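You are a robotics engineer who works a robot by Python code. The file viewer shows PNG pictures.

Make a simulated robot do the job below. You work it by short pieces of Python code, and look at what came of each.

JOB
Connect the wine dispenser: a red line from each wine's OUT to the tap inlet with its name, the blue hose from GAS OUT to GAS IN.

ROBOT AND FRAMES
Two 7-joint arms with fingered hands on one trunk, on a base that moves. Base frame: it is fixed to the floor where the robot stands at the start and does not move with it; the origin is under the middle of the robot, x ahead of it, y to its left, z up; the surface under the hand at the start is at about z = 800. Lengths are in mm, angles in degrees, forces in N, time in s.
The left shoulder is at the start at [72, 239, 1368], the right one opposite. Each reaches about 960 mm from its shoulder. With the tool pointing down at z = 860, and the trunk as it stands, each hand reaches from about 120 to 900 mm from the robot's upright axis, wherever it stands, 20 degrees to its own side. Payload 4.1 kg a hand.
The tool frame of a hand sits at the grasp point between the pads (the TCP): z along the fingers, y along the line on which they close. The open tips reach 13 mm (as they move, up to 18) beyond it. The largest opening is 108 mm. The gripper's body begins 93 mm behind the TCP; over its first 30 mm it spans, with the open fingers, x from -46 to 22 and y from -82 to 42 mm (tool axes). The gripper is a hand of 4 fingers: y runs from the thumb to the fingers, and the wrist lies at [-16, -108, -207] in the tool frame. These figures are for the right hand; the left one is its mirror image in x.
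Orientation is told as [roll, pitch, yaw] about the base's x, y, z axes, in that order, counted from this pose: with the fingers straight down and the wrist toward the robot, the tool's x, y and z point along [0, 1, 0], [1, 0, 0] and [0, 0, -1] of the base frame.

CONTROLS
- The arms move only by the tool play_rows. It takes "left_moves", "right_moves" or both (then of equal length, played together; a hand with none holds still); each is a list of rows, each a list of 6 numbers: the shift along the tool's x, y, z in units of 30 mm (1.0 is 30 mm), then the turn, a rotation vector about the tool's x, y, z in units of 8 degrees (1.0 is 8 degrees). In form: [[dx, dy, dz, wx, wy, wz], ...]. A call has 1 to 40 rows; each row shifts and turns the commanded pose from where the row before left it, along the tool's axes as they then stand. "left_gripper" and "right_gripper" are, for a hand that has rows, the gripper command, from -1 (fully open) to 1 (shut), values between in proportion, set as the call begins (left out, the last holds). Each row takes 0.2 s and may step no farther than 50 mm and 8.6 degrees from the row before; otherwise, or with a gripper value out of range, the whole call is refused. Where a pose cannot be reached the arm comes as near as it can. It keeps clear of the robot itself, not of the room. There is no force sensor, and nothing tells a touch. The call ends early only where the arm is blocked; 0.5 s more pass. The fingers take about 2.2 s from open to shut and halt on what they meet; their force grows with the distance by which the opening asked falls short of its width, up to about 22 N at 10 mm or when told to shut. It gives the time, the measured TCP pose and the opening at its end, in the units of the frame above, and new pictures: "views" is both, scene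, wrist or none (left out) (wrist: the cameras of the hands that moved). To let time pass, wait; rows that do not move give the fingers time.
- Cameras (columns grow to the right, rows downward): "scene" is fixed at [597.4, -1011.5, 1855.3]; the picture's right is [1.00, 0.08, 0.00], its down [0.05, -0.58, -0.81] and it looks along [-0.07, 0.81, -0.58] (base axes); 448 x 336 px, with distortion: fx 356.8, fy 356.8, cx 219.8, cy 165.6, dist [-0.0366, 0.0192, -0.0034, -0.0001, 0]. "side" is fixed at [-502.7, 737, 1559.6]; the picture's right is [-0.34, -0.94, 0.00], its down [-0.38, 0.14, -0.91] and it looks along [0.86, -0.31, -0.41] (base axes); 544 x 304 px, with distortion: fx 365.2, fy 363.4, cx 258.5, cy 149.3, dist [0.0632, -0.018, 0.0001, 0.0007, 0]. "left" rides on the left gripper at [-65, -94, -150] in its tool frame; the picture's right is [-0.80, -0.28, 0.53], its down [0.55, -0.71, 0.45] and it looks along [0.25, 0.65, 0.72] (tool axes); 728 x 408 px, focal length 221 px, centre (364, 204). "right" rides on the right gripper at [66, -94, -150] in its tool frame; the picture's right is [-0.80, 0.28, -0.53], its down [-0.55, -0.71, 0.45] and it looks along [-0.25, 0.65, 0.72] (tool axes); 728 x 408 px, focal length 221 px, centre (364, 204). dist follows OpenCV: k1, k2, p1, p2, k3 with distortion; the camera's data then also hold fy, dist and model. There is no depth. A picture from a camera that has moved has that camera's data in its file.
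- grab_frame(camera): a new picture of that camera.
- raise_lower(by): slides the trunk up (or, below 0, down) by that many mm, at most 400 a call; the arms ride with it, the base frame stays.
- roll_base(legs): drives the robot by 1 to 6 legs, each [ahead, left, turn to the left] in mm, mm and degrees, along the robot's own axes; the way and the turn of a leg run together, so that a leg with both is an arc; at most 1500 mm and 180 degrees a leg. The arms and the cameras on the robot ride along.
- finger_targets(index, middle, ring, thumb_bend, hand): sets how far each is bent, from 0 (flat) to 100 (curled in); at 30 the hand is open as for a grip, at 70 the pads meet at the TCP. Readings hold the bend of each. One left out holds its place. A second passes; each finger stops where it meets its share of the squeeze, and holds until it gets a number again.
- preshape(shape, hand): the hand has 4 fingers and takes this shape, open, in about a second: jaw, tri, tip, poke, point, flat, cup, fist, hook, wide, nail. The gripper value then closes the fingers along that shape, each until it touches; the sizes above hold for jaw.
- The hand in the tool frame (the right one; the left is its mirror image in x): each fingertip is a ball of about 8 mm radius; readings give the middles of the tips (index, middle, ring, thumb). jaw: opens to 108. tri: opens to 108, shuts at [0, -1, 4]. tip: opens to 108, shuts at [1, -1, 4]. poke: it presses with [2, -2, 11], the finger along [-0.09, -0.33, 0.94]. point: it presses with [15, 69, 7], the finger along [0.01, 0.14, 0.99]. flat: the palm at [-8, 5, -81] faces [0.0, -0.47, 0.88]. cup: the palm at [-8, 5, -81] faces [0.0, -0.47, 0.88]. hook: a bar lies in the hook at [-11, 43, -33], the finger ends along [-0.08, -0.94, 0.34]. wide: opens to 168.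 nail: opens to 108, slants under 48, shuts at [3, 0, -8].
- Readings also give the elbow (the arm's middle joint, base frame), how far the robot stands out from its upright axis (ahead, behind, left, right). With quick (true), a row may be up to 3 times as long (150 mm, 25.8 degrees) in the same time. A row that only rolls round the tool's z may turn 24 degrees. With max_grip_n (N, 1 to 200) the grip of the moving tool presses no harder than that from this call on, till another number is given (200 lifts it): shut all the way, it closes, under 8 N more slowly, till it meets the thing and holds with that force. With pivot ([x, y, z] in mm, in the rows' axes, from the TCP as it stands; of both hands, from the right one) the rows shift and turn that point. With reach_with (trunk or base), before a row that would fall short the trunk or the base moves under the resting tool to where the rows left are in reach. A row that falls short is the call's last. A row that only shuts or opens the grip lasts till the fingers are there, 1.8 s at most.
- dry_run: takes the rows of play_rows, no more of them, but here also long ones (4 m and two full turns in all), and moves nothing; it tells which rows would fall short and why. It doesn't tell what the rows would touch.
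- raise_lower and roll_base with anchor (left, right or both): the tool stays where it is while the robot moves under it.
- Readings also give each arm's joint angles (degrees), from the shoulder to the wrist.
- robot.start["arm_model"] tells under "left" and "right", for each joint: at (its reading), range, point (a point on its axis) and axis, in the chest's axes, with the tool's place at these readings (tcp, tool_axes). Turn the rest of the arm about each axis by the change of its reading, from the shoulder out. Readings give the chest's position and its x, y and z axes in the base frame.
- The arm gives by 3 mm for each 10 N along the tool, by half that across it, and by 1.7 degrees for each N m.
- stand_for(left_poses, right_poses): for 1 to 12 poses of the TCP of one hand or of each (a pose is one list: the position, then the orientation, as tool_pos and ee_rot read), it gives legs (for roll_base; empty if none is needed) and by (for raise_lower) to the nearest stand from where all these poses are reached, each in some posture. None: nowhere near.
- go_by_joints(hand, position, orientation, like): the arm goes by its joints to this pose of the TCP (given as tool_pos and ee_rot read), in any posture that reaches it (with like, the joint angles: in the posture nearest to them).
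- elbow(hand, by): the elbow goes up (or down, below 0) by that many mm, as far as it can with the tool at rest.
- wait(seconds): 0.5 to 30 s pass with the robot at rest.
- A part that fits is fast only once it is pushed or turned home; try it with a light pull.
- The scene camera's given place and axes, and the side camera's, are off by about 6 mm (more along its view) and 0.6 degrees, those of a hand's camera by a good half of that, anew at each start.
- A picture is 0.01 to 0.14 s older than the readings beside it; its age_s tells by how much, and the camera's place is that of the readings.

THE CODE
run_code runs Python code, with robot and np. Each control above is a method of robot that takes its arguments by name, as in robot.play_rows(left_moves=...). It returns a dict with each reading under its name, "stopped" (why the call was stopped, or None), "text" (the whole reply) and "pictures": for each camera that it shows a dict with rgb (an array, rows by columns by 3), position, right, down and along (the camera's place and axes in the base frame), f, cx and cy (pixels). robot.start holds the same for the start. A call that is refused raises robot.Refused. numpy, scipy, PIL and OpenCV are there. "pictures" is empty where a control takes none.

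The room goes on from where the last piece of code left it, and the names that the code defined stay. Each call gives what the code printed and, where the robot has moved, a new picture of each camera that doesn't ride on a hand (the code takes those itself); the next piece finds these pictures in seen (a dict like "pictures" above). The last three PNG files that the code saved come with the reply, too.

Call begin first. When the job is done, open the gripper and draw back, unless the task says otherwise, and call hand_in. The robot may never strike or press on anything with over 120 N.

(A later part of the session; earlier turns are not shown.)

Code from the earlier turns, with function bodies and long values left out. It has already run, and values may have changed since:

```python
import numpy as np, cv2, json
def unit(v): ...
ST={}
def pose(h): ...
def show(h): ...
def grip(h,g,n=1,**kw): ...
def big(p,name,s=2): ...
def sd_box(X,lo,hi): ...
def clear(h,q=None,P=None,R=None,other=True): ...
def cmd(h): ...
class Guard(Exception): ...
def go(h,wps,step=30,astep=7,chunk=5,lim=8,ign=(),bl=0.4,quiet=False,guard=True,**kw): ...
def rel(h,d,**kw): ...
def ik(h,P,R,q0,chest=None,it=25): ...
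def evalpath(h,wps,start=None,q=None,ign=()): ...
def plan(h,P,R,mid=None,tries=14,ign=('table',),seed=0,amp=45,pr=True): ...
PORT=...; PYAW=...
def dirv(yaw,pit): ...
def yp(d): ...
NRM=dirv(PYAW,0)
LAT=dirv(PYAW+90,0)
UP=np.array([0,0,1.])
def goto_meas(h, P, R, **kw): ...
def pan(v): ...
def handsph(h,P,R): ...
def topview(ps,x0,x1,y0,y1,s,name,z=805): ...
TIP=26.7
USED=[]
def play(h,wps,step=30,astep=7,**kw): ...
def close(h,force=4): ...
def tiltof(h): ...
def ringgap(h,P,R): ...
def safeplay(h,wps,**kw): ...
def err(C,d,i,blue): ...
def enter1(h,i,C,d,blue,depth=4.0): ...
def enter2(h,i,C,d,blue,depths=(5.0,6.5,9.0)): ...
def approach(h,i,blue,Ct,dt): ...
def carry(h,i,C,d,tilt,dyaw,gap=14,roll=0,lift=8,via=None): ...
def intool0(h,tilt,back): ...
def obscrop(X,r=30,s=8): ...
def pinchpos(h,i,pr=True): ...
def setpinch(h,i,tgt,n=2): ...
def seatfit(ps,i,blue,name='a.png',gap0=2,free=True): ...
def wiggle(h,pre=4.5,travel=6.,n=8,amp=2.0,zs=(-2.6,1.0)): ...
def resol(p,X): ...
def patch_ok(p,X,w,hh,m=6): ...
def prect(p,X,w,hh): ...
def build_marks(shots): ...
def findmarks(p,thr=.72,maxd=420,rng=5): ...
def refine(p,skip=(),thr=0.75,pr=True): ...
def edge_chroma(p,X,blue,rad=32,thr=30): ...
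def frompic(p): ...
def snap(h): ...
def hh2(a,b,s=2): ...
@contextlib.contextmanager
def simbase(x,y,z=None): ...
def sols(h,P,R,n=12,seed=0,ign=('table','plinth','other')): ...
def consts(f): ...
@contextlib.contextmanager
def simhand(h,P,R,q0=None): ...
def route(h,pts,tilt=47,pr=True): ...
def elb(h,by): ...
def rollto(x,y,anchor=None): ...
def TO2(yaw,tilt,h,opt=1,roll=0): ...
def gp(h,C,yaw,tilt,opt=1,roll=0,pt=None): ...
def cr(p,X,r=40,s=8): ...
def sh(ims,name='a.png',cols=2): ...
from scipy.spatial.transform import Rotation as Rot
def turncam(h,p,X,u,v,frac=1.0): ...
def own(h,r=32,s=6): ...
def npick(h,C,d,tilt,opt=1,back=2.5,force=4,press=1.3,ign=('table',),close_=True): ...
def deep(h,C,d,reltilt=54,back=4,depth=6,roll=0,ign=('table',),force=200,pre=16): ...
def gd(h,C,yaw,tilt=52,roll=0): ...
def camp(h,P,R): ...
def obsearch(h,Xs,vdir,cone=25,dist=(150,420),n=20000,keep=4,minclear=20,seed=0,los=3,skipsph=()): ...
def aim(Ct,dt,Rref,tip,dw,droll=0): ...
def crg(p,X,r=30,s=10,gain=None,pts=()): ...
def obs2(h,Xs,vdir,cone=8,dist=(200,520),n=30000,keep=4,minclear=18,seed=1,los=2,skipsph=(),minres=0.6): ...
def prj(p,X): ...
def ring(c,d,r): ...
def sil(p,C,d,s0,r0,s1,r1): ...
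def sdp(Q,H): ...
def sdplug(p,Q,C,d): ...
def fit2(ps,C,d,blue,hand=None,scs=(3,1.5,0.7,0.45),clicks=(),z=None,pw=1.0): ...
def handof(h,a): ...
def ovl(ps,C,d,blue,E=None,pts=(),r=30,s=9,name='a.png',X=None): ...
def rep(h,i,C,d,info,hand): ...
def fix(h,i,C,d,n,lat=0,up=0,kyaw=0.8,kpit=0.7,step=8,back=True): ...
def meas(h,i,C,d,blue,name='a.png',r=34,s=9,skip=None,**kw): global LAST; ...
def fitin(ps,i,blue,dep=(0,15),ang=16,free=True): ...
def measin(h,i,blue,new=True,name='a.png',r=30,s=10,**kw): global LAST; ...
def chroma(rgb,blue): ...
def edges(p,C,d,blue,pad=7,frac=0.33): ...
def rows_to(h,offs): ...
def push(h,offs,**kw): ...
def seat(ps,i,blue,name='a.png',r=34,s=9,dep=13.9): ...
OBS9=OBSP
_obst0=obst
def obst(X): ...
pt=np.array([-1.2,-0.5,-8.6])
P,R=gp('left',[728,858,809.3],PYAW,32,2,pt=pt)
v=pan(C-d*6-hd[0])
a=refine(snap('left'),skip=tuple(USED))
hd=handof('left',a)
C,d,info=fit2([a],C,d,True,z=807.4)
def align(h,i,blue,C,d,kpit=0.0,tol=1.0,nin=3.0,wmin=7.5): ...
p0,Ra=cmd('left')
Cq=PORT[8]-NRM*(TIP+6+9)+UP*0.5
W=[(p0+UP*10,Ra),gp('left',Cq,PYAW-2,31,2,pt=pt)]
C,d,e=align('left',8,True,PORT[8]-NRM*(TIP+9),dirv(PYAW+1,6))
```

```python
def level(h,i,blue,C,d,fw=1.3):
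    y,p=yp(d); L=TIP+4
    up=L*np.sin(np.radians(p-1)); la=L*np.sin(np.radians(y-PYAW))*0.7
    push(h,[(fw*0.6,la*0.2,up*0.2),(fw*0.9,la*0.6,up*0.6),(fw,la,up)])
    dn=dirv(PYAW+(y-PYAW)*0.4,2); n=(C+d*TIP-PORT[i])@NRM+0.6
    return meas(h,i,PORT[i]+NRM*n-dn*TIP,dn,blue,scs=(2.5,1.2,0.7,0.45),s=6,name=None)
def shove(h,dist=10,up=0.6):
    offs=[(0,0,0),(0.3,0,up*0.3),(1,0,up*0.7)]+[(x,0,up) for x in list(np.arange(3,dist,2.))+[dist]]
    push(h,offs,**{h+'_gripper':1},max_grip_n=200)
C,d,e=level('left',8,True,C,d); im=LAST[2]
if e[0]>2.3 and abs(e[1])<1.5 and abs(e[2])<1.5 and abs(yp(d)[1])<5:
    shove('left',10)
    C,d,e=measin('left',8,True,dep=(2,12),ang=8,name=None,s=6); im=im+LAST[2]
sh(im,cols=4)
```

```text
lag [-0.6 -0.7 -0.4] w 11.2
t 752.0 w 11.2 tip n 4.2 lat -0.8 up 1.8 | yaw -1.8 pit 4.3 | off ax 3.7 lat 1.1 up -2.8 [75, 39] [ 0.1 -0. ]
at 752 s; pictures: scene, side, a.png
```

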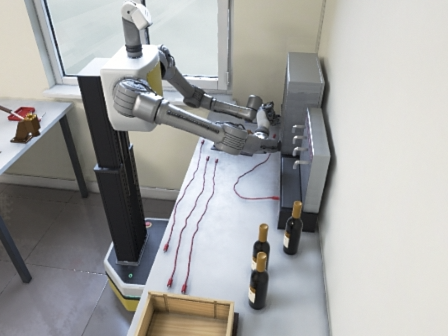

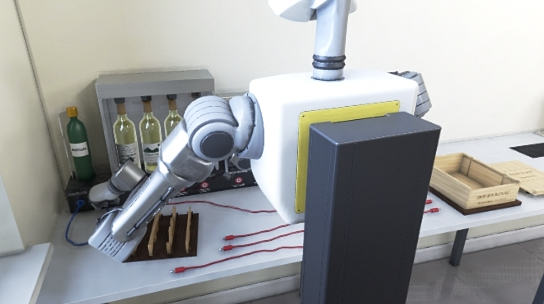

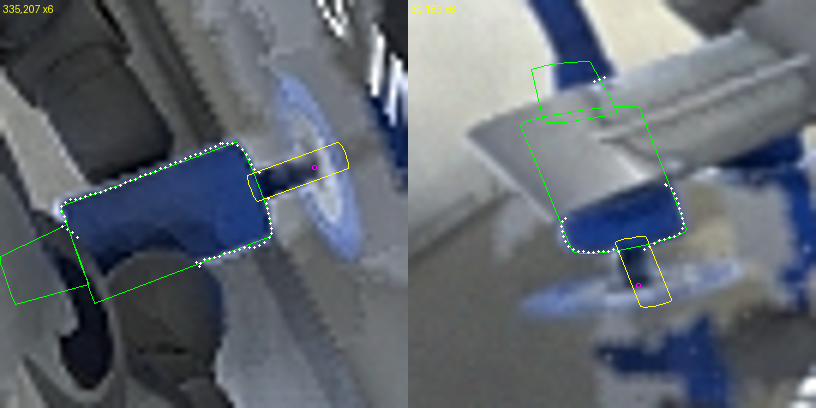

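```python
shove('left',10,up=0.0)
C,d,e=measin('left',8,True,dep=(2,12),ang=8,s=8)
print({k:(round(v[0]),v[1]) for k,v in clear('left').items() if v[0]<30})
```

```text
lag [-3.4  0.9 -1.7] w 10.2
t 754.3 w 10.2 tip n 9.2 lat 1.0 up -0.8 | yaw 2.0 pit -2.1 | off ax 2.6 lat -0.3 up -1.1 [69, 38] [ 0.1 -0. ]
{'plinth': (9, 14), 'cab': (18, 0)}
at 754 s; pictures: scene, side, a.png
```

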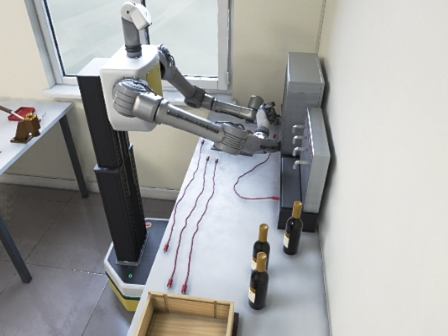

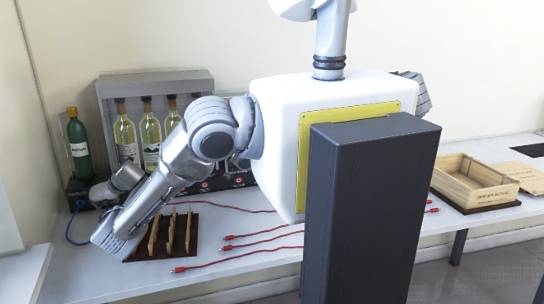

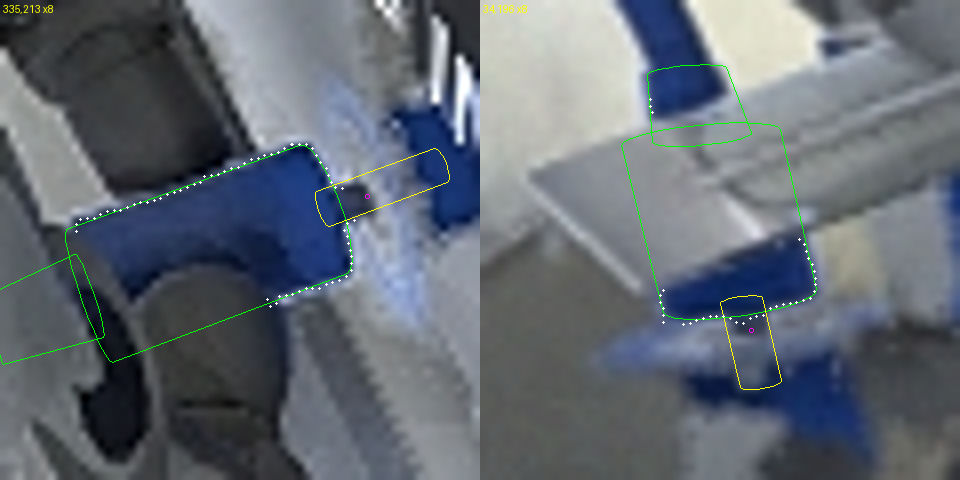

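```python
def finish(h,i,blue,dist,lat=0,up=0):
    push(h,[(x,lat*x/dist,up*x/dist) for x in list(np.arange(1.5,dist,1.5))+[dist,dist]])
    lag=(pose(h)[0]-cmd(h)[0])@NRM
    push(h,[(lag*0.6,0,0)])
    grip(h,0.5,n=2,max_grip_n=200)
    rel(h,-NRM*14+UP*12,ign=('table','plinth'),step=10,quiet=True,lim=-5)
    o='left' if h=='right' else 'right'; sk=tuple(USED)+(i,)
    a=refine(snap(h),skip=sk,pr=False); b=refine(snap(o),skip=sk,pr=False)
    seat([a,b],i,blue,s=7)
finish('left',8,True,7.5,up=-0.3)
```

```text
lag [-5.7  0.4 -2.6] w 10.3
lag [-2.3  0.4 -1.1] w 10.3
gIn gap -0.6 lat -0.3 up 0.1 [70, 35]
at 759 s; pictures: scene, side, a.png
```

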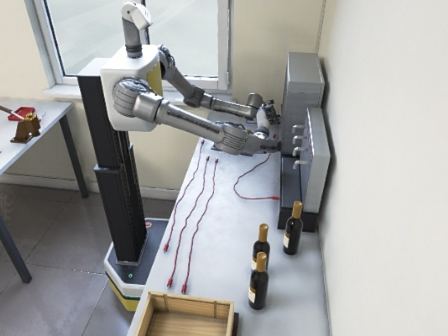

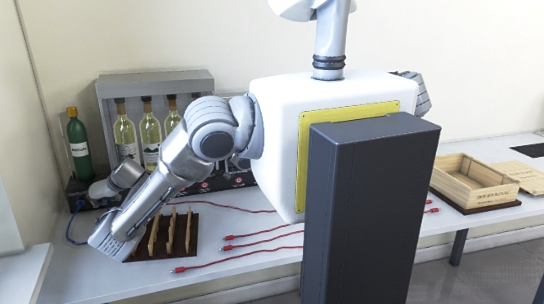

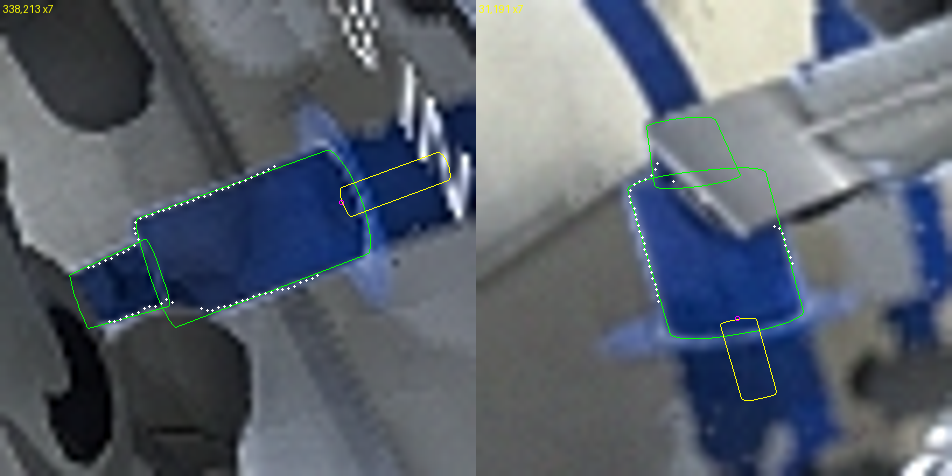

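```python
USED.append(8)
RAILS=[(28,846),(83,853),(138,862),(192,853)]
def obst(X):
    o=_obst0(X); Z=(np.asarray(X)-np.array([408,600,0.]))@Rot.from_euler('z',-12,degrees=True).as_matrix()
    v=sd_box(Z,(0,0,800),(234,222,814))
    for y,t in RAILS: v=np.minimum(v,sd_box(Z,(3,y-7,800),(233,y+7,t)))
    o['rack']=v; return o
rel('left',UP*45-NRM*30,ign=('table','plinth'),quiet=True)
OBSP=(OBS9[0]-LAT*180,OBS9[1])
go('right',[OBSP],quiet=True)
go('left',[gp('left',[730,740,900],PYAW,28,2)],quiet=True)
pa=refine(snap('left'),skip=tuple(USED)); topview([pa],640,810,620,830,4,'a.png',806)
C,d,info=fit2([pa],np.array([765,766,807.4]),dirv(85,0),False,z=807.4); print(C,yp(d),info['n'])
for x,tl in ((776,36),(760,30),(740,22),(718,13)):
    P,R=gp('left',[x,712,810],PYAW,tl,2); q,e=ik('left',P,R,np.array(ST['left_joint angles']),it=60)
    print(x,tl,q.round(),{k:(round(v[0]),v[1]) for k,v in clear('left',q=q,P=P,R=R).items() if v[0]<30})
```

```text
refine left ports [6, 7] marks 4 e [-0.1 -0.7  0.2 -0.   0.   0.1] med res 0.03 px
[764.8 764.7 807.4] [79.3 -0.5] [74]
776 36 [ 19.  25. -32.  79. -19. -76. 138.] {'plinth': (5, 14), 'cab': (18, 0), 'table': (2, 14), 'rack': (6, 4)}
760 30 [ 19.  25. -32.  82. -15. -82. 132.] {'plinth': (21, 14), 'cab': (18, 0), 'table': (2, 14), 'rack': (4, 6)}
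740 22 [ 20.  26. -32.  85. -10. -90. 126.] {'cab': (17, 0), 'table': (2, 14), 'rack': (0, 6)}
718 13 [ 21.  26. -32.  86.  -6. -98. 120.] {'cab': (14, 0), 'table': (1, 14), 'rack': (-4, 12)}
at 764 s; pictures: scene, side, a.png
```

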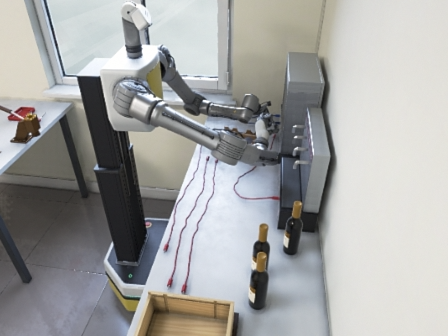

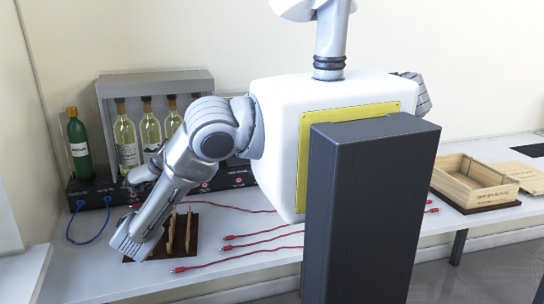

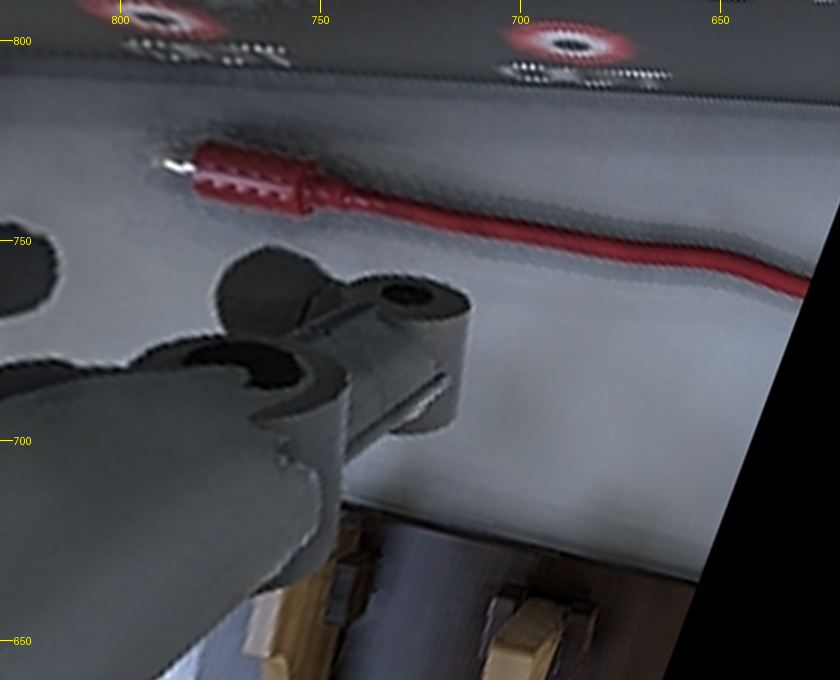

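```python
def best_tilt(h,X,yaw,opt=2,tilts=range(0,42,3),roll=0,keys=('cab','rack','plinth','gas','wall','tower')):
    out=[]
    for tl in tilts:
        P,R=gp(h,X,yaw,tl,opt,roll); S,rr=handsph(h,P,R); o=obst(S)
        out.append((round(min((o[k]-rr).min() for k in keys),1),tl))
    return max(out)
for y in (712,695):
    print(y,[(x,best_tilt('left',[x,y,810],PYAW)) for x in (772,755,740,730,720,712)])
for X,yw in (([735,762,809.5],10),([735,762,809.5],25),([740,765,809.5],25),([730,775,809.5],25)):
    print(X,yw,best_tilt('left',X,yw))
```

```text
712 [(772, (np.float64(9.0), 33)), (755, (np.float64(7.0), 24)), (740, (np.float64(5.4), 18)), (730, (np.float64(4.9), 15)), (720, (np.float64(-0.8), 9)), (712, (np.float64(-5.8), 3))]
695 [(772, (np.float64(7.9), 33)), (755, (np.float64(5.9), 24)), (740, (np.float64(4.6), 18)), (730, (np.float64(5.2), 15)), (720, (np.float64(0.6), 9)), (712, (np.float64(-4.9), 6))]
[735, 762, 809.5] 10 (np.float64(0.2), 21)
[735, 762, 809.5] 25 (np.float64(-8.3), 27)
[740, 765, 809.5] 25 (np.float64(-10.5), 30)
[730, 775, 809.5] 25 (np.float64(-4.3), 27)
at 764 s; pictures: none, as the robot has not moved
```

```python
pb=refine(snap('right'),skip=tuple(USED)); c=pa['position']
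print(prj(pb,c),np.linalg.norm(c-pb['position']))
sh([crg(pb,c,70,5,pts=[(c,(255,0,0)),(c+NRM*10,(0,255,0)),(c+NRM*20,(0,255,0)),(c+NRM*30,(0,255,0))])])
```

```text
refine right ports [6, 7] marks 6 e [-0.2  0.2  0.8 -0.1 -0.  -0.1] med res 0.09 px
[[285.2 188.7]] 312.85354893901626
at 764 s; pictures: a.png
```

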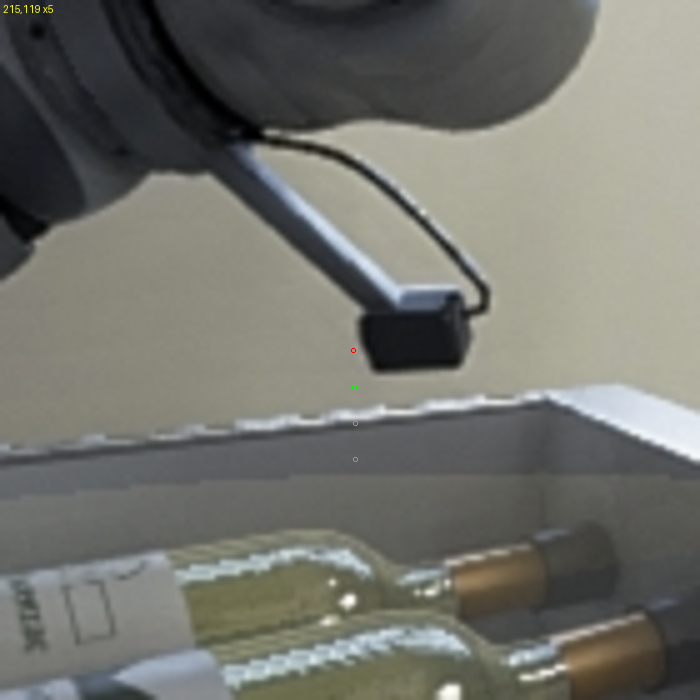

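```python
_hs0=handsph
def handsph(h,P,R,*a,**k):
    S,rr=_hs0(h,P,R,*a,**k); S=S.copy(); rr=rr.copy(); s=1 if h=='right' else -1
    S[0]=P+R@np.array([68*s,-103,-160.]); rr[0]=20; rr[1]=19
    return S,rr
print([(x,best_tilt('left',[x,712,810],PYAW)) for x in (772,755,740,730,720)])
for X,yw in (([738,762,809.5],10),([738,762,809.5],25),([740,765,809.5],35)): print(X,yw,best_tilt('left',X,yw))
grip('left',0.93,n=2,max_grip_n=200)
P,R=gp('left',[772,712,810.3],PYAW,29,2)
go('left',[(P+UP*45,R),(P+UP*8,R)],ign=('table',),quiet=True,lim=2)
a=refine(snap('left'),skip=tuple(USED)); print((a['P']-P).round(1)); sh([crg(a,[765,730,808],50,6)])
```

```text
[(772, (np.float64(9.0), 33)), (755, (np.float64(10.6), 21)), (740, (np.float64(8.3), 15)), (730, (np.float64(7.4), 12)), (720, (np.float64(0.8), 6))]
[738, 762, 809.5] 10 (np.float64(3.8), 21)
[738, 762, 809.5] 25 (np.float64(-8.1), 27)
[740, 765, 809.5] 35 (np.float64(-13.2), 30)
refine: no landmarks
[ 1.4 -0.   8. ]
at 767 s; pictures: scene, side, a.png
```

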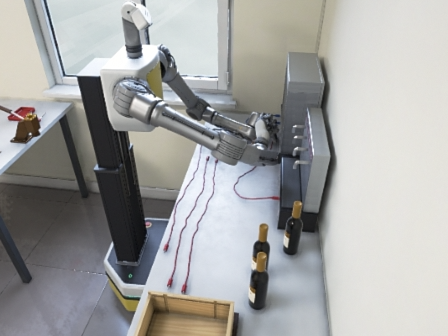

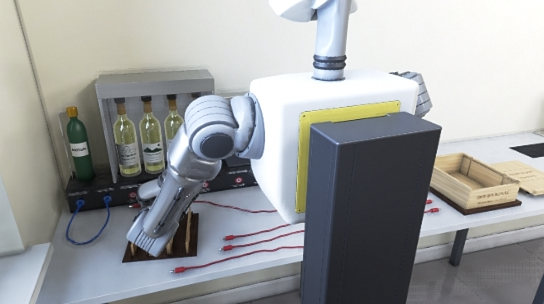

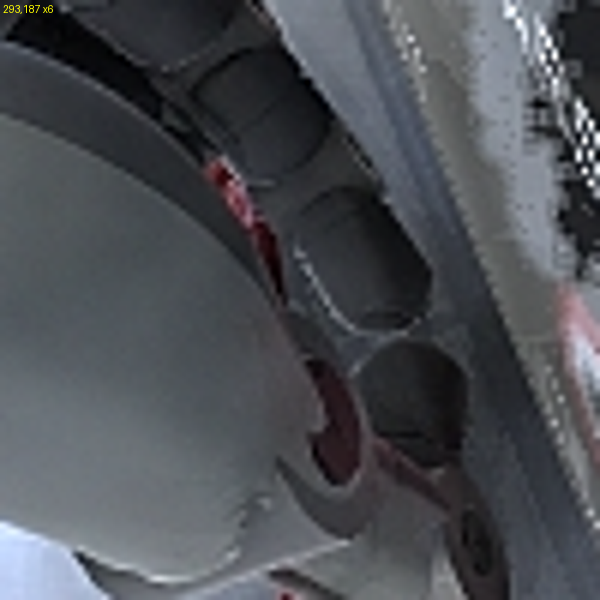

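```python
rel('left',-UP*7.5,ign=('table',),step=5,quiet=True,lim=2)
W=[gp('left',[x,714,810.8],PYAW,tl,2) for x,tl in ((755,21),(740,15),(726,10))]
go('left',W,ign=('table',),step=8,astep=4,chunk=30,lim=1)
go('left',[gp('left',[732,712,825],PYAW,14,2),gp('left',[730,735,895],PYAW,25,2)],ign=('table',),quiet=True,lim=1)
grip('left',0.45,max_grip_n=200)
pa=refine(snap('left'),skip=tuple(USED)); topview([pa],640,810,620,830,4,'a.png',806)
```

```text
left [724.  713.2 801.8] [-10.1   0.1  86.4] w 3.3 elb [343.9 723.9 989. ] q [ 22.3  24.9 -31.   84.3  -4.7 -99.5 117.7] t 770.2
   err [-1.5 -1.3 -0.7] [-0.1 -0.1  0. ] {'cab': (10, 0), 'table': (2, 14), 'rack': (3, 12)}
refine left ports [6, 7] marks 4 e [-0.6 -0.7 -0.3  0.  -0.  -0.1] med res 0.02 px
at 772 s; pictures: scene, side, a.png
```

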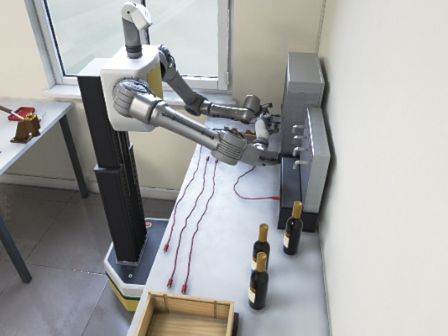

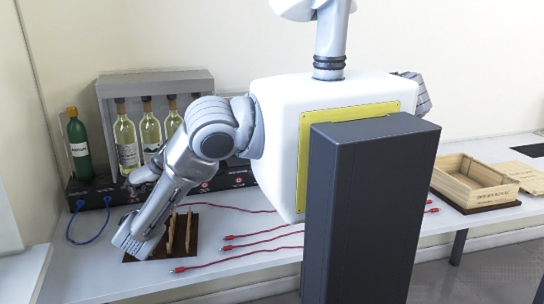

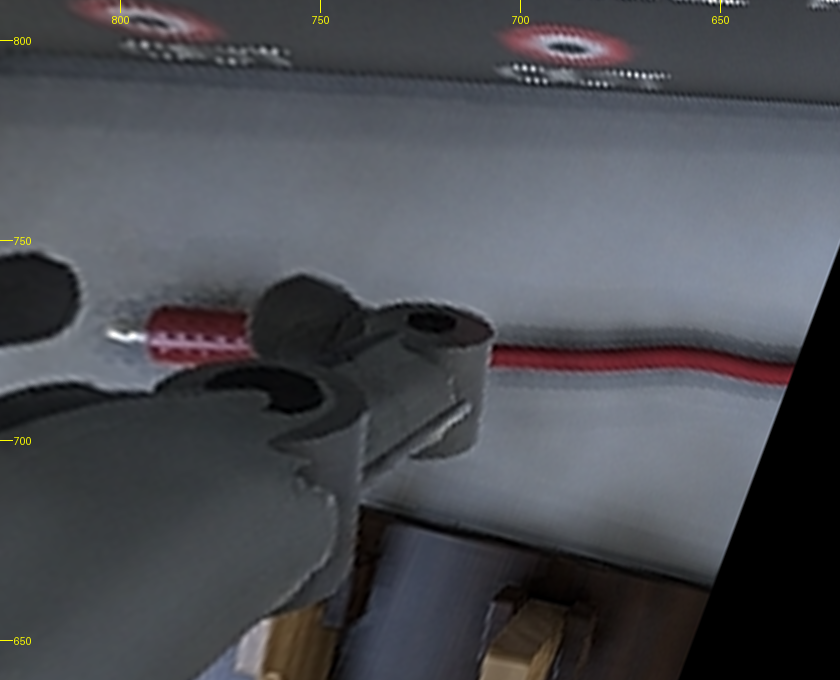

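```python
go('left',plan('left',*gp('left',[700,760,900],88,6,1)))
pa=refine(snap('left'),skip=tuple(USED))
C,d,info=fit2([pa],np.array([726,778,807.4]),dirv(88,0),False,z=807.4); print(C,yp(d),info['n'])
print(best_tilt('left',np.r_[C[:2],809.5]-d*4,yp(d)[0],1,tilts=range(-6,30,3)))
Pp,Rp=gp('left',PORT[7]-NRM*(TIP+4+4),PYAW,48,1)
with simhand('left',Pp,Rp) as (q,e_):
    print(q.round(),{k:(round(v[0]),v[1]) for k,v in clear('left').items() if v[0]<60})
    res=obs2('right',[PORT[7]-NRM*2,PORT[7]-NRM*14],unit(-LAT*0.78+UP*0.55-NRM*0.27),dist=(170,420),skipsph=(14,15),keep=5,los=0)
ovl([pa],C,d,False,info['E'],r=30,s=6);
```

```text
plan left {'err': np.float64(0.0), 'marg': np.float64(26.0), 'clear': np.float64(37.0), 'ck': ('rack', 15, 9), 'speed': np.float64(6.0), 'q': array([ 21.,  65., -44., 109.,  28., -55.,  51.]), 'n': np.int64(14), 'endm': np.float64(35.0), 'elb': array([ 293.,  917., 1151.])}
left [699.7 765.4 891.5] [ 6.4  0.1 -2.2] w 28.9 elb [ 290.7  917.8 1150.3] q [ 20.6  65.3 -43.8 110.   27.5 -56.   51.3] t 776.4
   err [-0.9  2.6 -0.7] [ 0.4  0.1 -0.2] {}
refine left ports [4, 5, 6, 7] marks 16 e [-0.7  0.7 -0.6  0.  -0.   0. ] med res 0.04 px
[725.4 775.6 807.4] [85.4 -0.2] [71]
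(np.float64(13.0), 9)
[ 36.  65. -77.  69.   5.  31.  -5.] {'plinth': (25, 14), 'cab': (35, 12), 'wall': (58, 30), 'table': (32, 14), 'rack': (24, 7)}
[ 683.  770. 1020.] [-110.   22.  143.] px 70 73 v [-28. -82.  50.] D 218 res 2.39 other 37 m 8
[ 724.  754. 1032.] [-109.   11.  132.] px 110 66 v [-28. -85.  45.] D 221 res 2.12 other 53 m 10
[ 671.  766. 1008.] [-115.   30.  139.] px 113 66 v [-29. -83.  48.] D 224 res 2.07 other 34 m 10
[ 729.  774. 1038.] [-99.  14. 138.] px 104 81 v [-24. -78.  58.] D 231 res 2.02 cab 44 m 9
[656. 766. 993.] [-120.   36.  139.] px 122 61 v [-29. -84.  46.] D 219 res 2.07 other 33 m 9
3915 cands
at 776 s; pictures: scene, side, a.png
```

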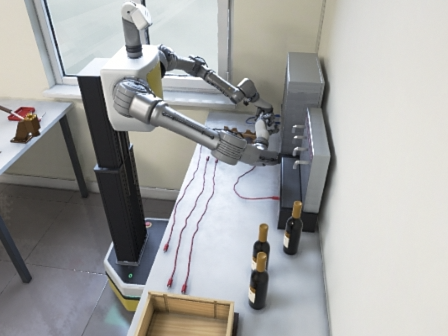

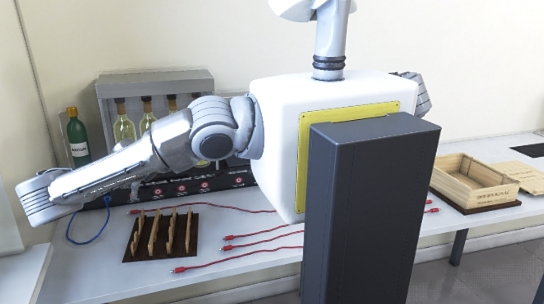

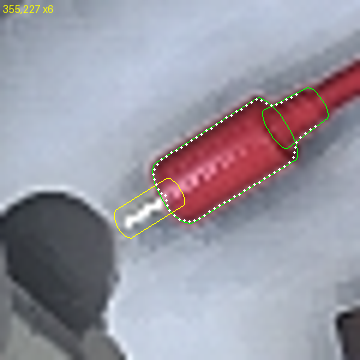

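```python
v=unit(-0.28*NRM-0.85*LAT+0.45*UP)
OBSP=(res[1][0]+v*80,res[1][1]); OBS7=OBSP
go('right',plan('right',*OBSP))
yaw=yp(d)[0]; pt=np.array([-1.5,-0.5,-8.4])
P,R=gp('left',np.r_[C[:2],809.5]-d*4.5,yaw,9,1,pt=pt)
Wd=[gp('left',c,y,tl,1,pt=pt) for c,y,tl in [((726,785,811),70,12),((730,800,811),40,18),((732,802,810),20,30),((732,802,809.5),18,48)]]
Wl=[gp('left',c,y,tl,1,pt=pt) for c,y,tl in [((735,800,822),15,48),(PORT[7]-NRM*(TIP+4.5+12),PYAW,48)]]
for W in ([(P+UP*30,R),(P,R)],[(P+UP*30,R),(P,R)]+Wd,[(P+UP*30,R),(P,R)]+Wd+Wl):
    e=evalpath('left',W,ign=('table',)); print(e['ck'],round(e['clear']),round(e['marg']),e['q'].round())
pb=refine(snap('right'),skip=tuple(USED)); big(pb,'b.png',1)
```

```text
plan right {'err': np.float64(0.0), 'marg': np.float64(29.0), 'clear': np.float64(14.0), 'ck': ('other', 7, 9), 'speed': np.float64(5.0), 'q': array([  76.,    6.,  -93.,   58., -120.,  -35.,   92.]), 'n': np.int64(10), 'endm': np.float64(29.0), 'elb': array([ 547.,  187., 1198.])}
right [ 696.7  689.2 1067.9] [-109.6   11.1  131.8] w 30.3 elb [ 546.2  186.6 1197.2] q [  75.8    6.5  -93.9   59.  -117.8  -35.2   89.6] t 779.5
   err [-0.7  1.5  0.1] [ 0.  -0.4 -0.2] {'other': (12, 7)}
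('other', 0, 0) 8 47 [ 22.  56. -48.  93.  22. -46.  46.]
('rack', 7, 18) -1 46 [ 18.  63. -54.  87.  41.   0. -41.]
('rack', 7, 18) -1 46 [ 48.  69. -99.  78.  35.  30. -26.]
refine right ports [7] marks 6 e [-0.   0.7 -1.  -0.1  0.1 -0.1] med res 0.06 px
at 779 s; pictures: scene, side, b.png
```

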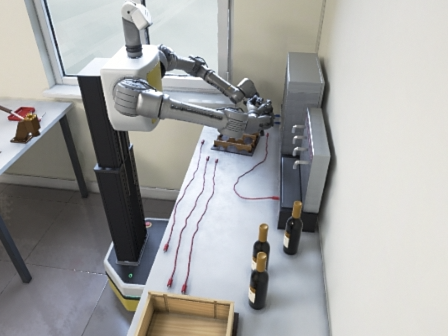

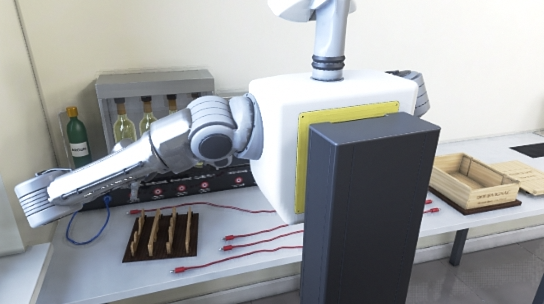

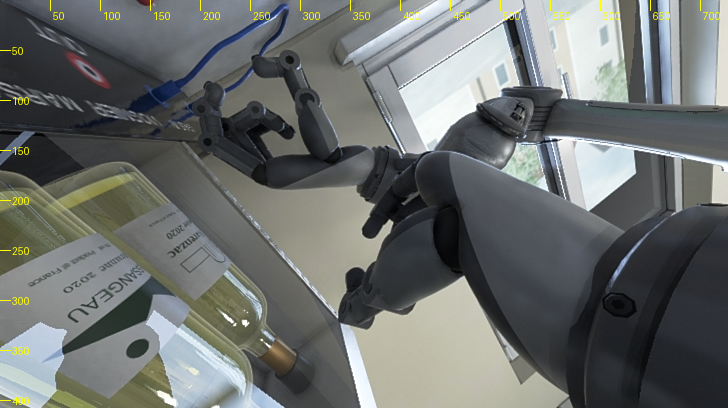

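```python
Wd=[gp('left',c,y,tl,1,pt=pt) for c,y,tl in [((726,788,811),70,12),((732,806,811),40,18),((738,812,810),17,30),((738,812,809.3),14,48)]]
Wl=[gp('left',c,y,tl,1,pt=pt) for c,y,tl in [((740,810,822),12,48),(PORT[7]-NRM*(TIP+4.5+12),PYAW,48)]]
e=evalpath('left',[(P+UP*30,R),(P,R)]+Wd+Wl,ign=('table','other')); print(e['ck'],round(e['clear']))
go('left',[(P+UP*22,R)],ign=('table',),quiet=True,lim=3)
a=refine(snap('left'),skip=tuple(USED)); off=a['P']-pose('left')[0]; print(off.round(1))
C2,d2,info=fit2([a],C,d,False,z=807.4); print(C2,yp(d2),info['n'])
goto_meas('left',P-off*[1,1,0]+UP*5,R,ign=('table',),quiet=True,lim=2); rel('left',-UP*6.6,ign=('table',),step=4,bl=0.7,quiet=True,lim=2)
a=refine(snap('left'),skip=tuple(USED)); hd=handof('left',a); C2,d2,info=fit2([a],C,d,False,z=807.4); rep('left',7,C2,d2,info,hd); ovl([a],C2,d2,False,info['E'],r=30,s=6);
```

```text
('rack', 15, 3) 13
refine left ports [5, 6] marks 8 e [-0.5  0.   0.9  0.  -0.   0. ] med res 0.07 px
[ 0.3 -0.3  0.7]
[725.4 775.7 807.4] [85.3 -0.4] [73]
refine left ports [6] marks 6 e [-1.3  0.2  0.2  0.1  0.  -0. ] med res 0.03 px
t 782.0 w 29.4 tip n -67.4 lat 26.8 up -33.0 | yaw 88.8 pit -0.3 | off ax 3.4 lat 0.9 up -3.4 [71] [0.]
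at 782 s; pictures: scene, side, a.png
```

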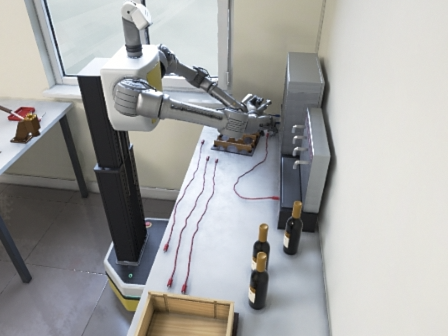

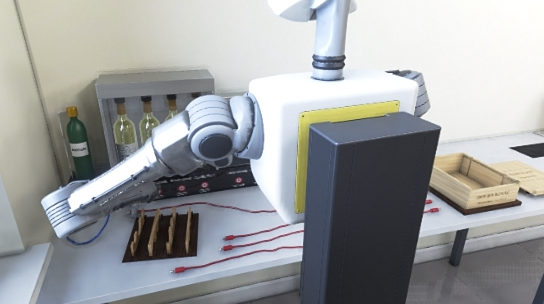

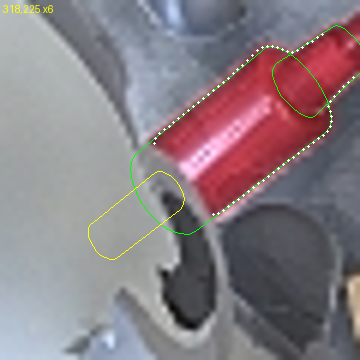

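```python
print((pose('left')[0]-cmd('left')[0]).round(1), pose('left')[0])
p0,Ra=cmd('left'); play('left',[(p0-d*1.8-UP*1.2,Ra)],step=5)
print((pose('left')[0]-cmd('left')[0]).round(1), pose('left')[0])
close('left',4)
go('left',Wd,ign=('table',),chunk=40,step=10,astep=6,lim=2)
a=refine(snap('left'),skip=tuple(USED),pr=False); b=refine(snap('right'),skip=tuple(USED),pr=False); hd=handof('left',a)
sh([crg(a,hd[0],40,6),crg(b,hd[0],40,6)])
```

```text
[0.1 0.1 0.3] [726.1 774.4 802. ]
[-0.2 -0.   1. ] [725.6 772.5 801.5]
closed 12.0 t 784.2
left [746.3 814.1 805.5] [ 48.    0.2 -76.2] w 10.9 elb [ 313.9  918.6 1173.3] q [ 29.3  68.3 -71.6  86.1  56.8   9.4 -49.7] t 788.3
   err [1.1 0.8 0.7] [ 0.2  0.  -0.2] {'table': (1, 14), 'rack': (14, 7)}
at 788 s; pictures: scene, side, a.png
```

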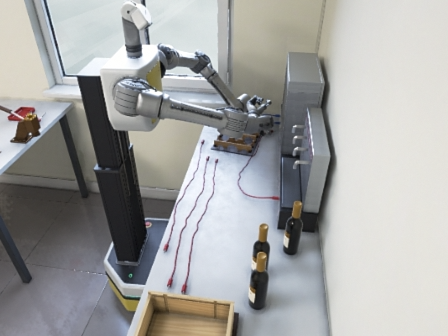

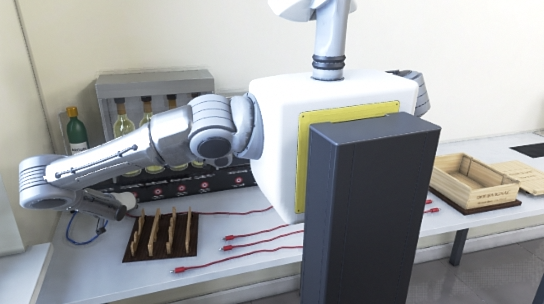

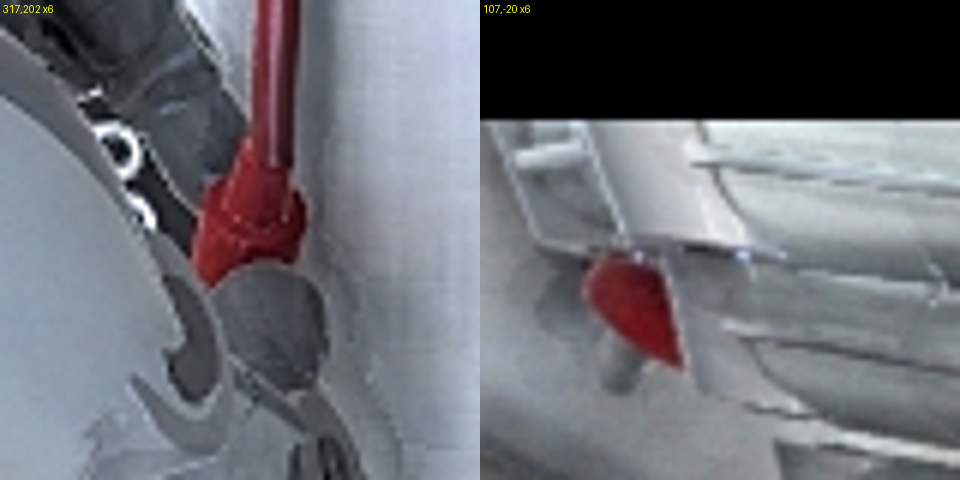

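```python
go('left',Wl,ign=('table',),chunk=40,step=12,astep=6,lim=2)
C,d,e=meas('left',7,PORT[7]-NRM*(TIP+12),dirv(PYAW+4,5),False,r=45,s=7)
```

```text
left [760.  773.9 833.5] [ 47.9   0.  -93.4] w 10.8 elb [ 378.9  908.3 1231. ] q [  50.3   69.2 -102.7   79.7   40.4   29.4  -30.6] t 790.2
   err [ 2.4  0.8 -2.2] [0.  0.1 0.2] {'plinth': (33, 15), 'table': (29, 14), 'rack': (19, 7)}
t 790.2 w 10.8 tip n -8.4 lat -1.3 up 2.7 | yaw 0.6 pit 11.9 | off ax 7.5 lat 0.6 up -3.3 [43, 57] [0.1 0. ]
at 791 s; pictures: scene, side, a.png
```

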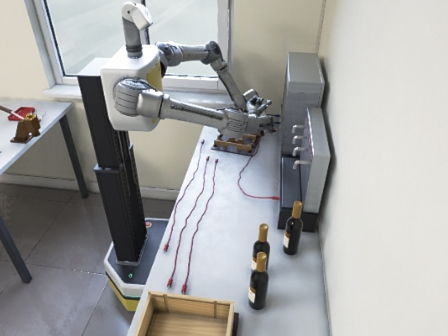

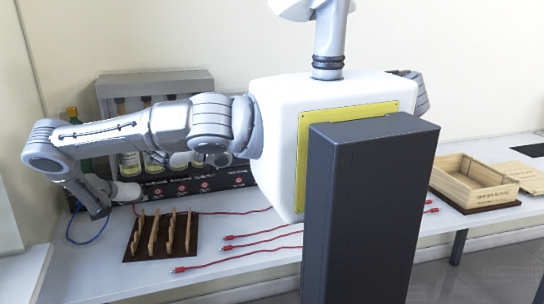

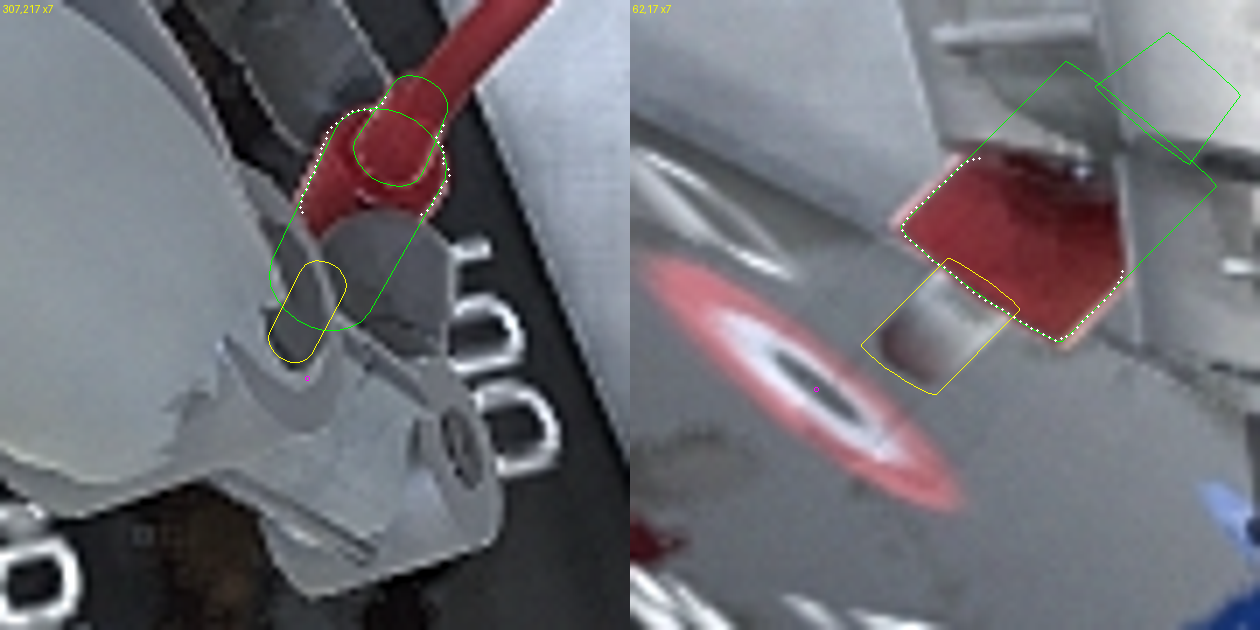

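```python
C,d,e=align('left',7,False,C,d,kpit=0.15,nin=4.5)
if e[0]>3 and max(abs(e[1]),abs(e[2]))<2:
    im=LAST[2]; C,d,e=level('left',7,False,C,d,fw=1.8); sh(im+LAST[2],cols=4)
print(ringgap('left',*pose('left')))
```

```text
t 790.2 w 10.8 tip n -8.5 lat -2.3 up 4.4 | yaw -1.2 pit 15.1 | off ax 7.6 lat 0.6 up -3.4 [41, 56] [0.2 0.1]
t 793.2 w 11.2 tip n -3.5 lat 0.9 up 1.1 | yaw 2.4 pit 13.8 | off ax 7.5 lat 0.3 up -3.9 [42, 52] [ 0.2 -0.1]
t 793.9 w 11.7 tip n 3.0 lat -0.4 up 0.1 | yaw 1.5 pit 14.3 | off ax 6.8 lat 0.1 up -3.2 [42, 47] [ 0.2 -0.1]
19.3513038086102
at 794 s; pictures: scene, side, a.png
```

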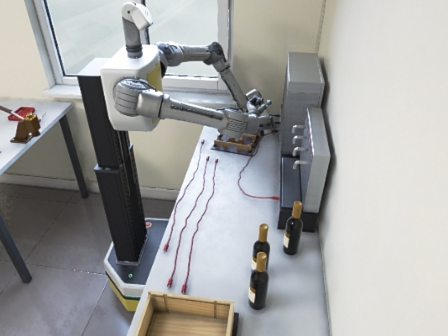

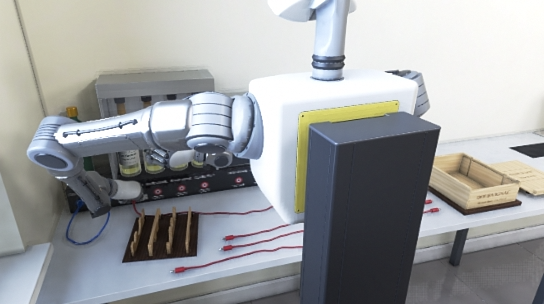

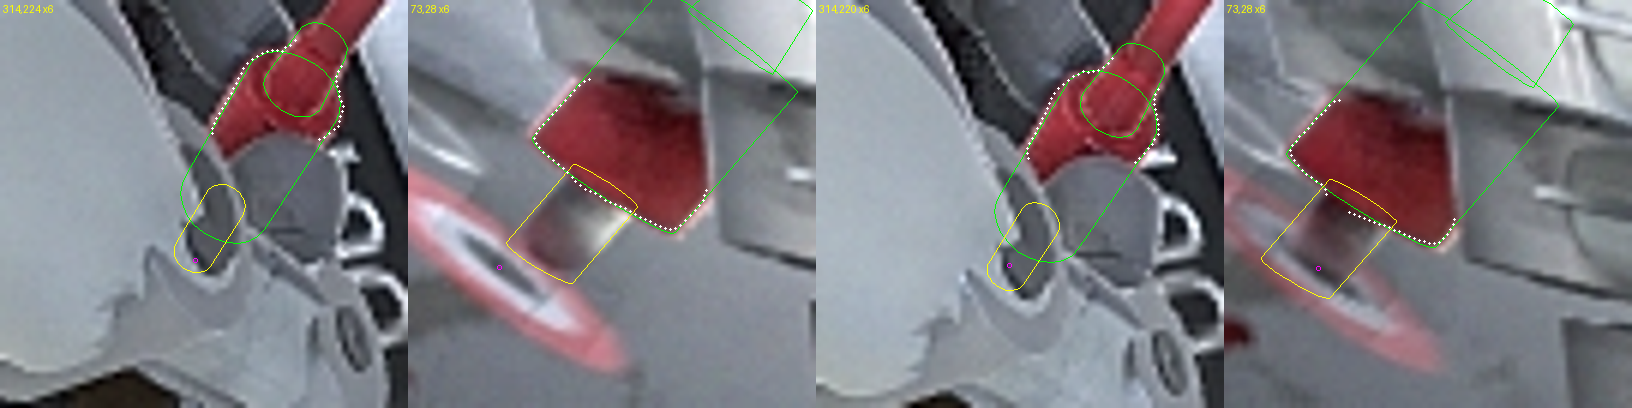

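```python
push('left',[(0.8,0.1,1.2),(1.5,0.3,2.6),(2.0,0.4,4.0)])
dn=dirv(PYAW+1,8); C,d,e=meas('left',7,PORT[7]+NRM*4.2-dn*TIP,dn,False,scs=(2.5,1.2,0.7,0.45),s=6,name=None); im=LAST[2]
if e[0]>2.8 and max(abs(e[1]),abs(e[2]))<2.2:
    C,d,e=level('left',7,False,C,d,fw=2.0); im=im+LAST[2]
sh(im,cols=4); print(ringgap('left',*pose('left')))
```

```text
lag [-2.7 -0.9 -1.9] w 11.6
t 794.6 w 11.6 tip n 3.6 lat -0.6 up 0.2 | yaw 0.5 pit 9.3 | off ax 6.4 lat 0.4 up -3.3 [45, 47] [0.2 0. ]
lag [-1.8  0.2 -1. ] w 10.4
t 795.6 w 10.4 tip n 4.5 lat 0.1 up 0.0 | yaw 2.0 pit 3.3 | off ax 4.2 lat 0.2 up -5.1 [53, 39] [0.2 0. ]
15.326932391016392
at 796 s; pictures: scene, side, a.png
```

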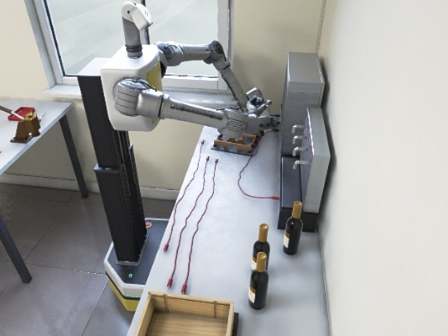

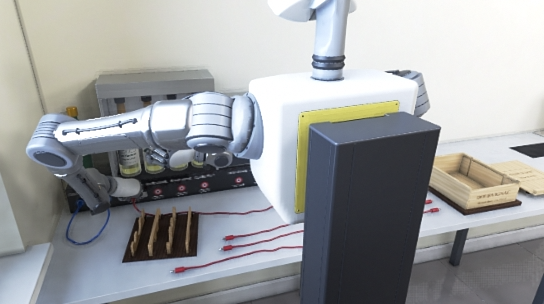

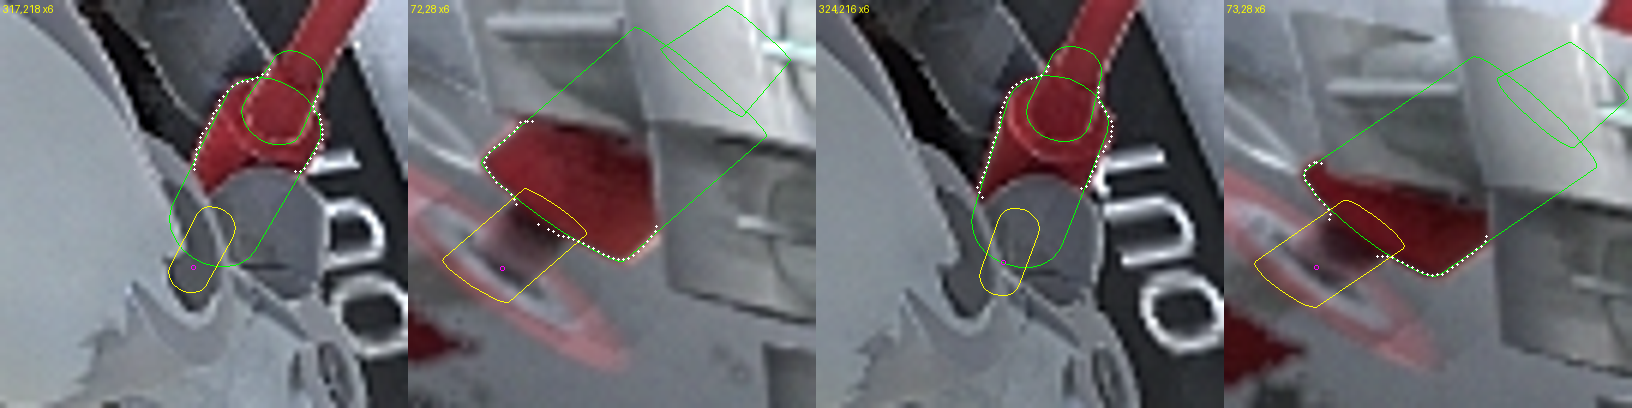

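```python
push('left',[(0.3,0.2,0.4),(1.5,0.4,0.8),(3.5,0.5,1.0),(5.5,0.5,1.0),(7.5,0.5,1.0),(8.5,0.5,1.0)],left_gripper=1,max_grip_n=200)
C,d,e=measin('left',7,False,dep=(3,13),ang=8,s=7,r=40); print(ringgap('left',*pose('left')))
```

```text
lag [-5.3 -0.7 -0.3] w 10.9
t 797.2 w 10.9 tip n 9.2 lat 0.2 up -0.3 | yaw 0.7 pit 1.4 | off ax 4.0 lat -0.5 up -5.1 [52, 44] [0.2 0.1]
10.200667073804002
at 797 s; pictures: scene, side, a.png
```

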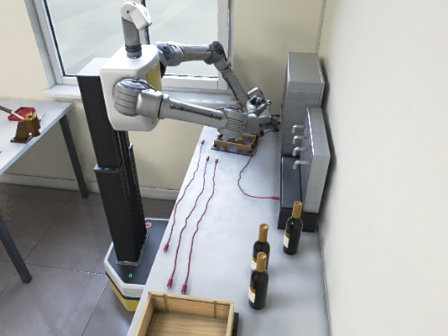

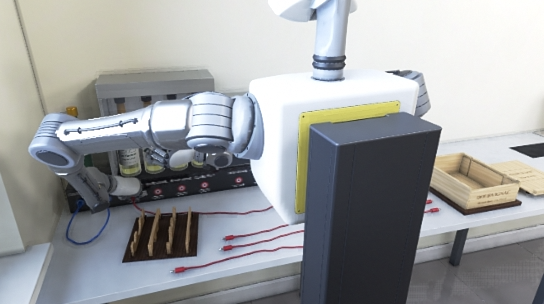

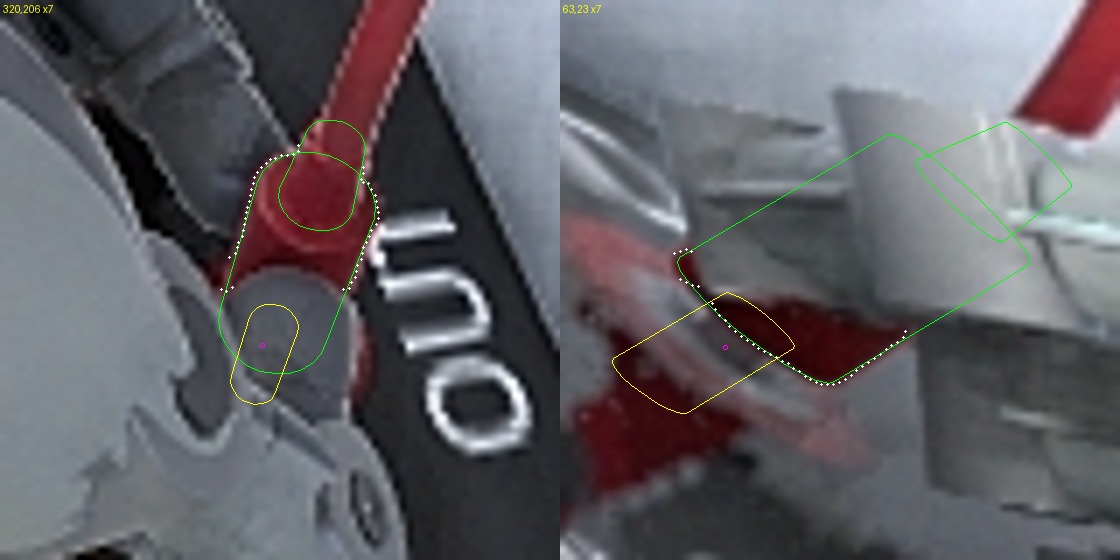

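```python
finish('left',7,False,7.5)
```

```text
lag [-5.9 -0.1 -1. ] w 11.4
lag [-2.4 -0.2 -0.8] w 10.9
oVio gap 0.7 lat -0.2 up -0.5 [34, 27]
at 802 s; pictures: scene, side, a.png
```

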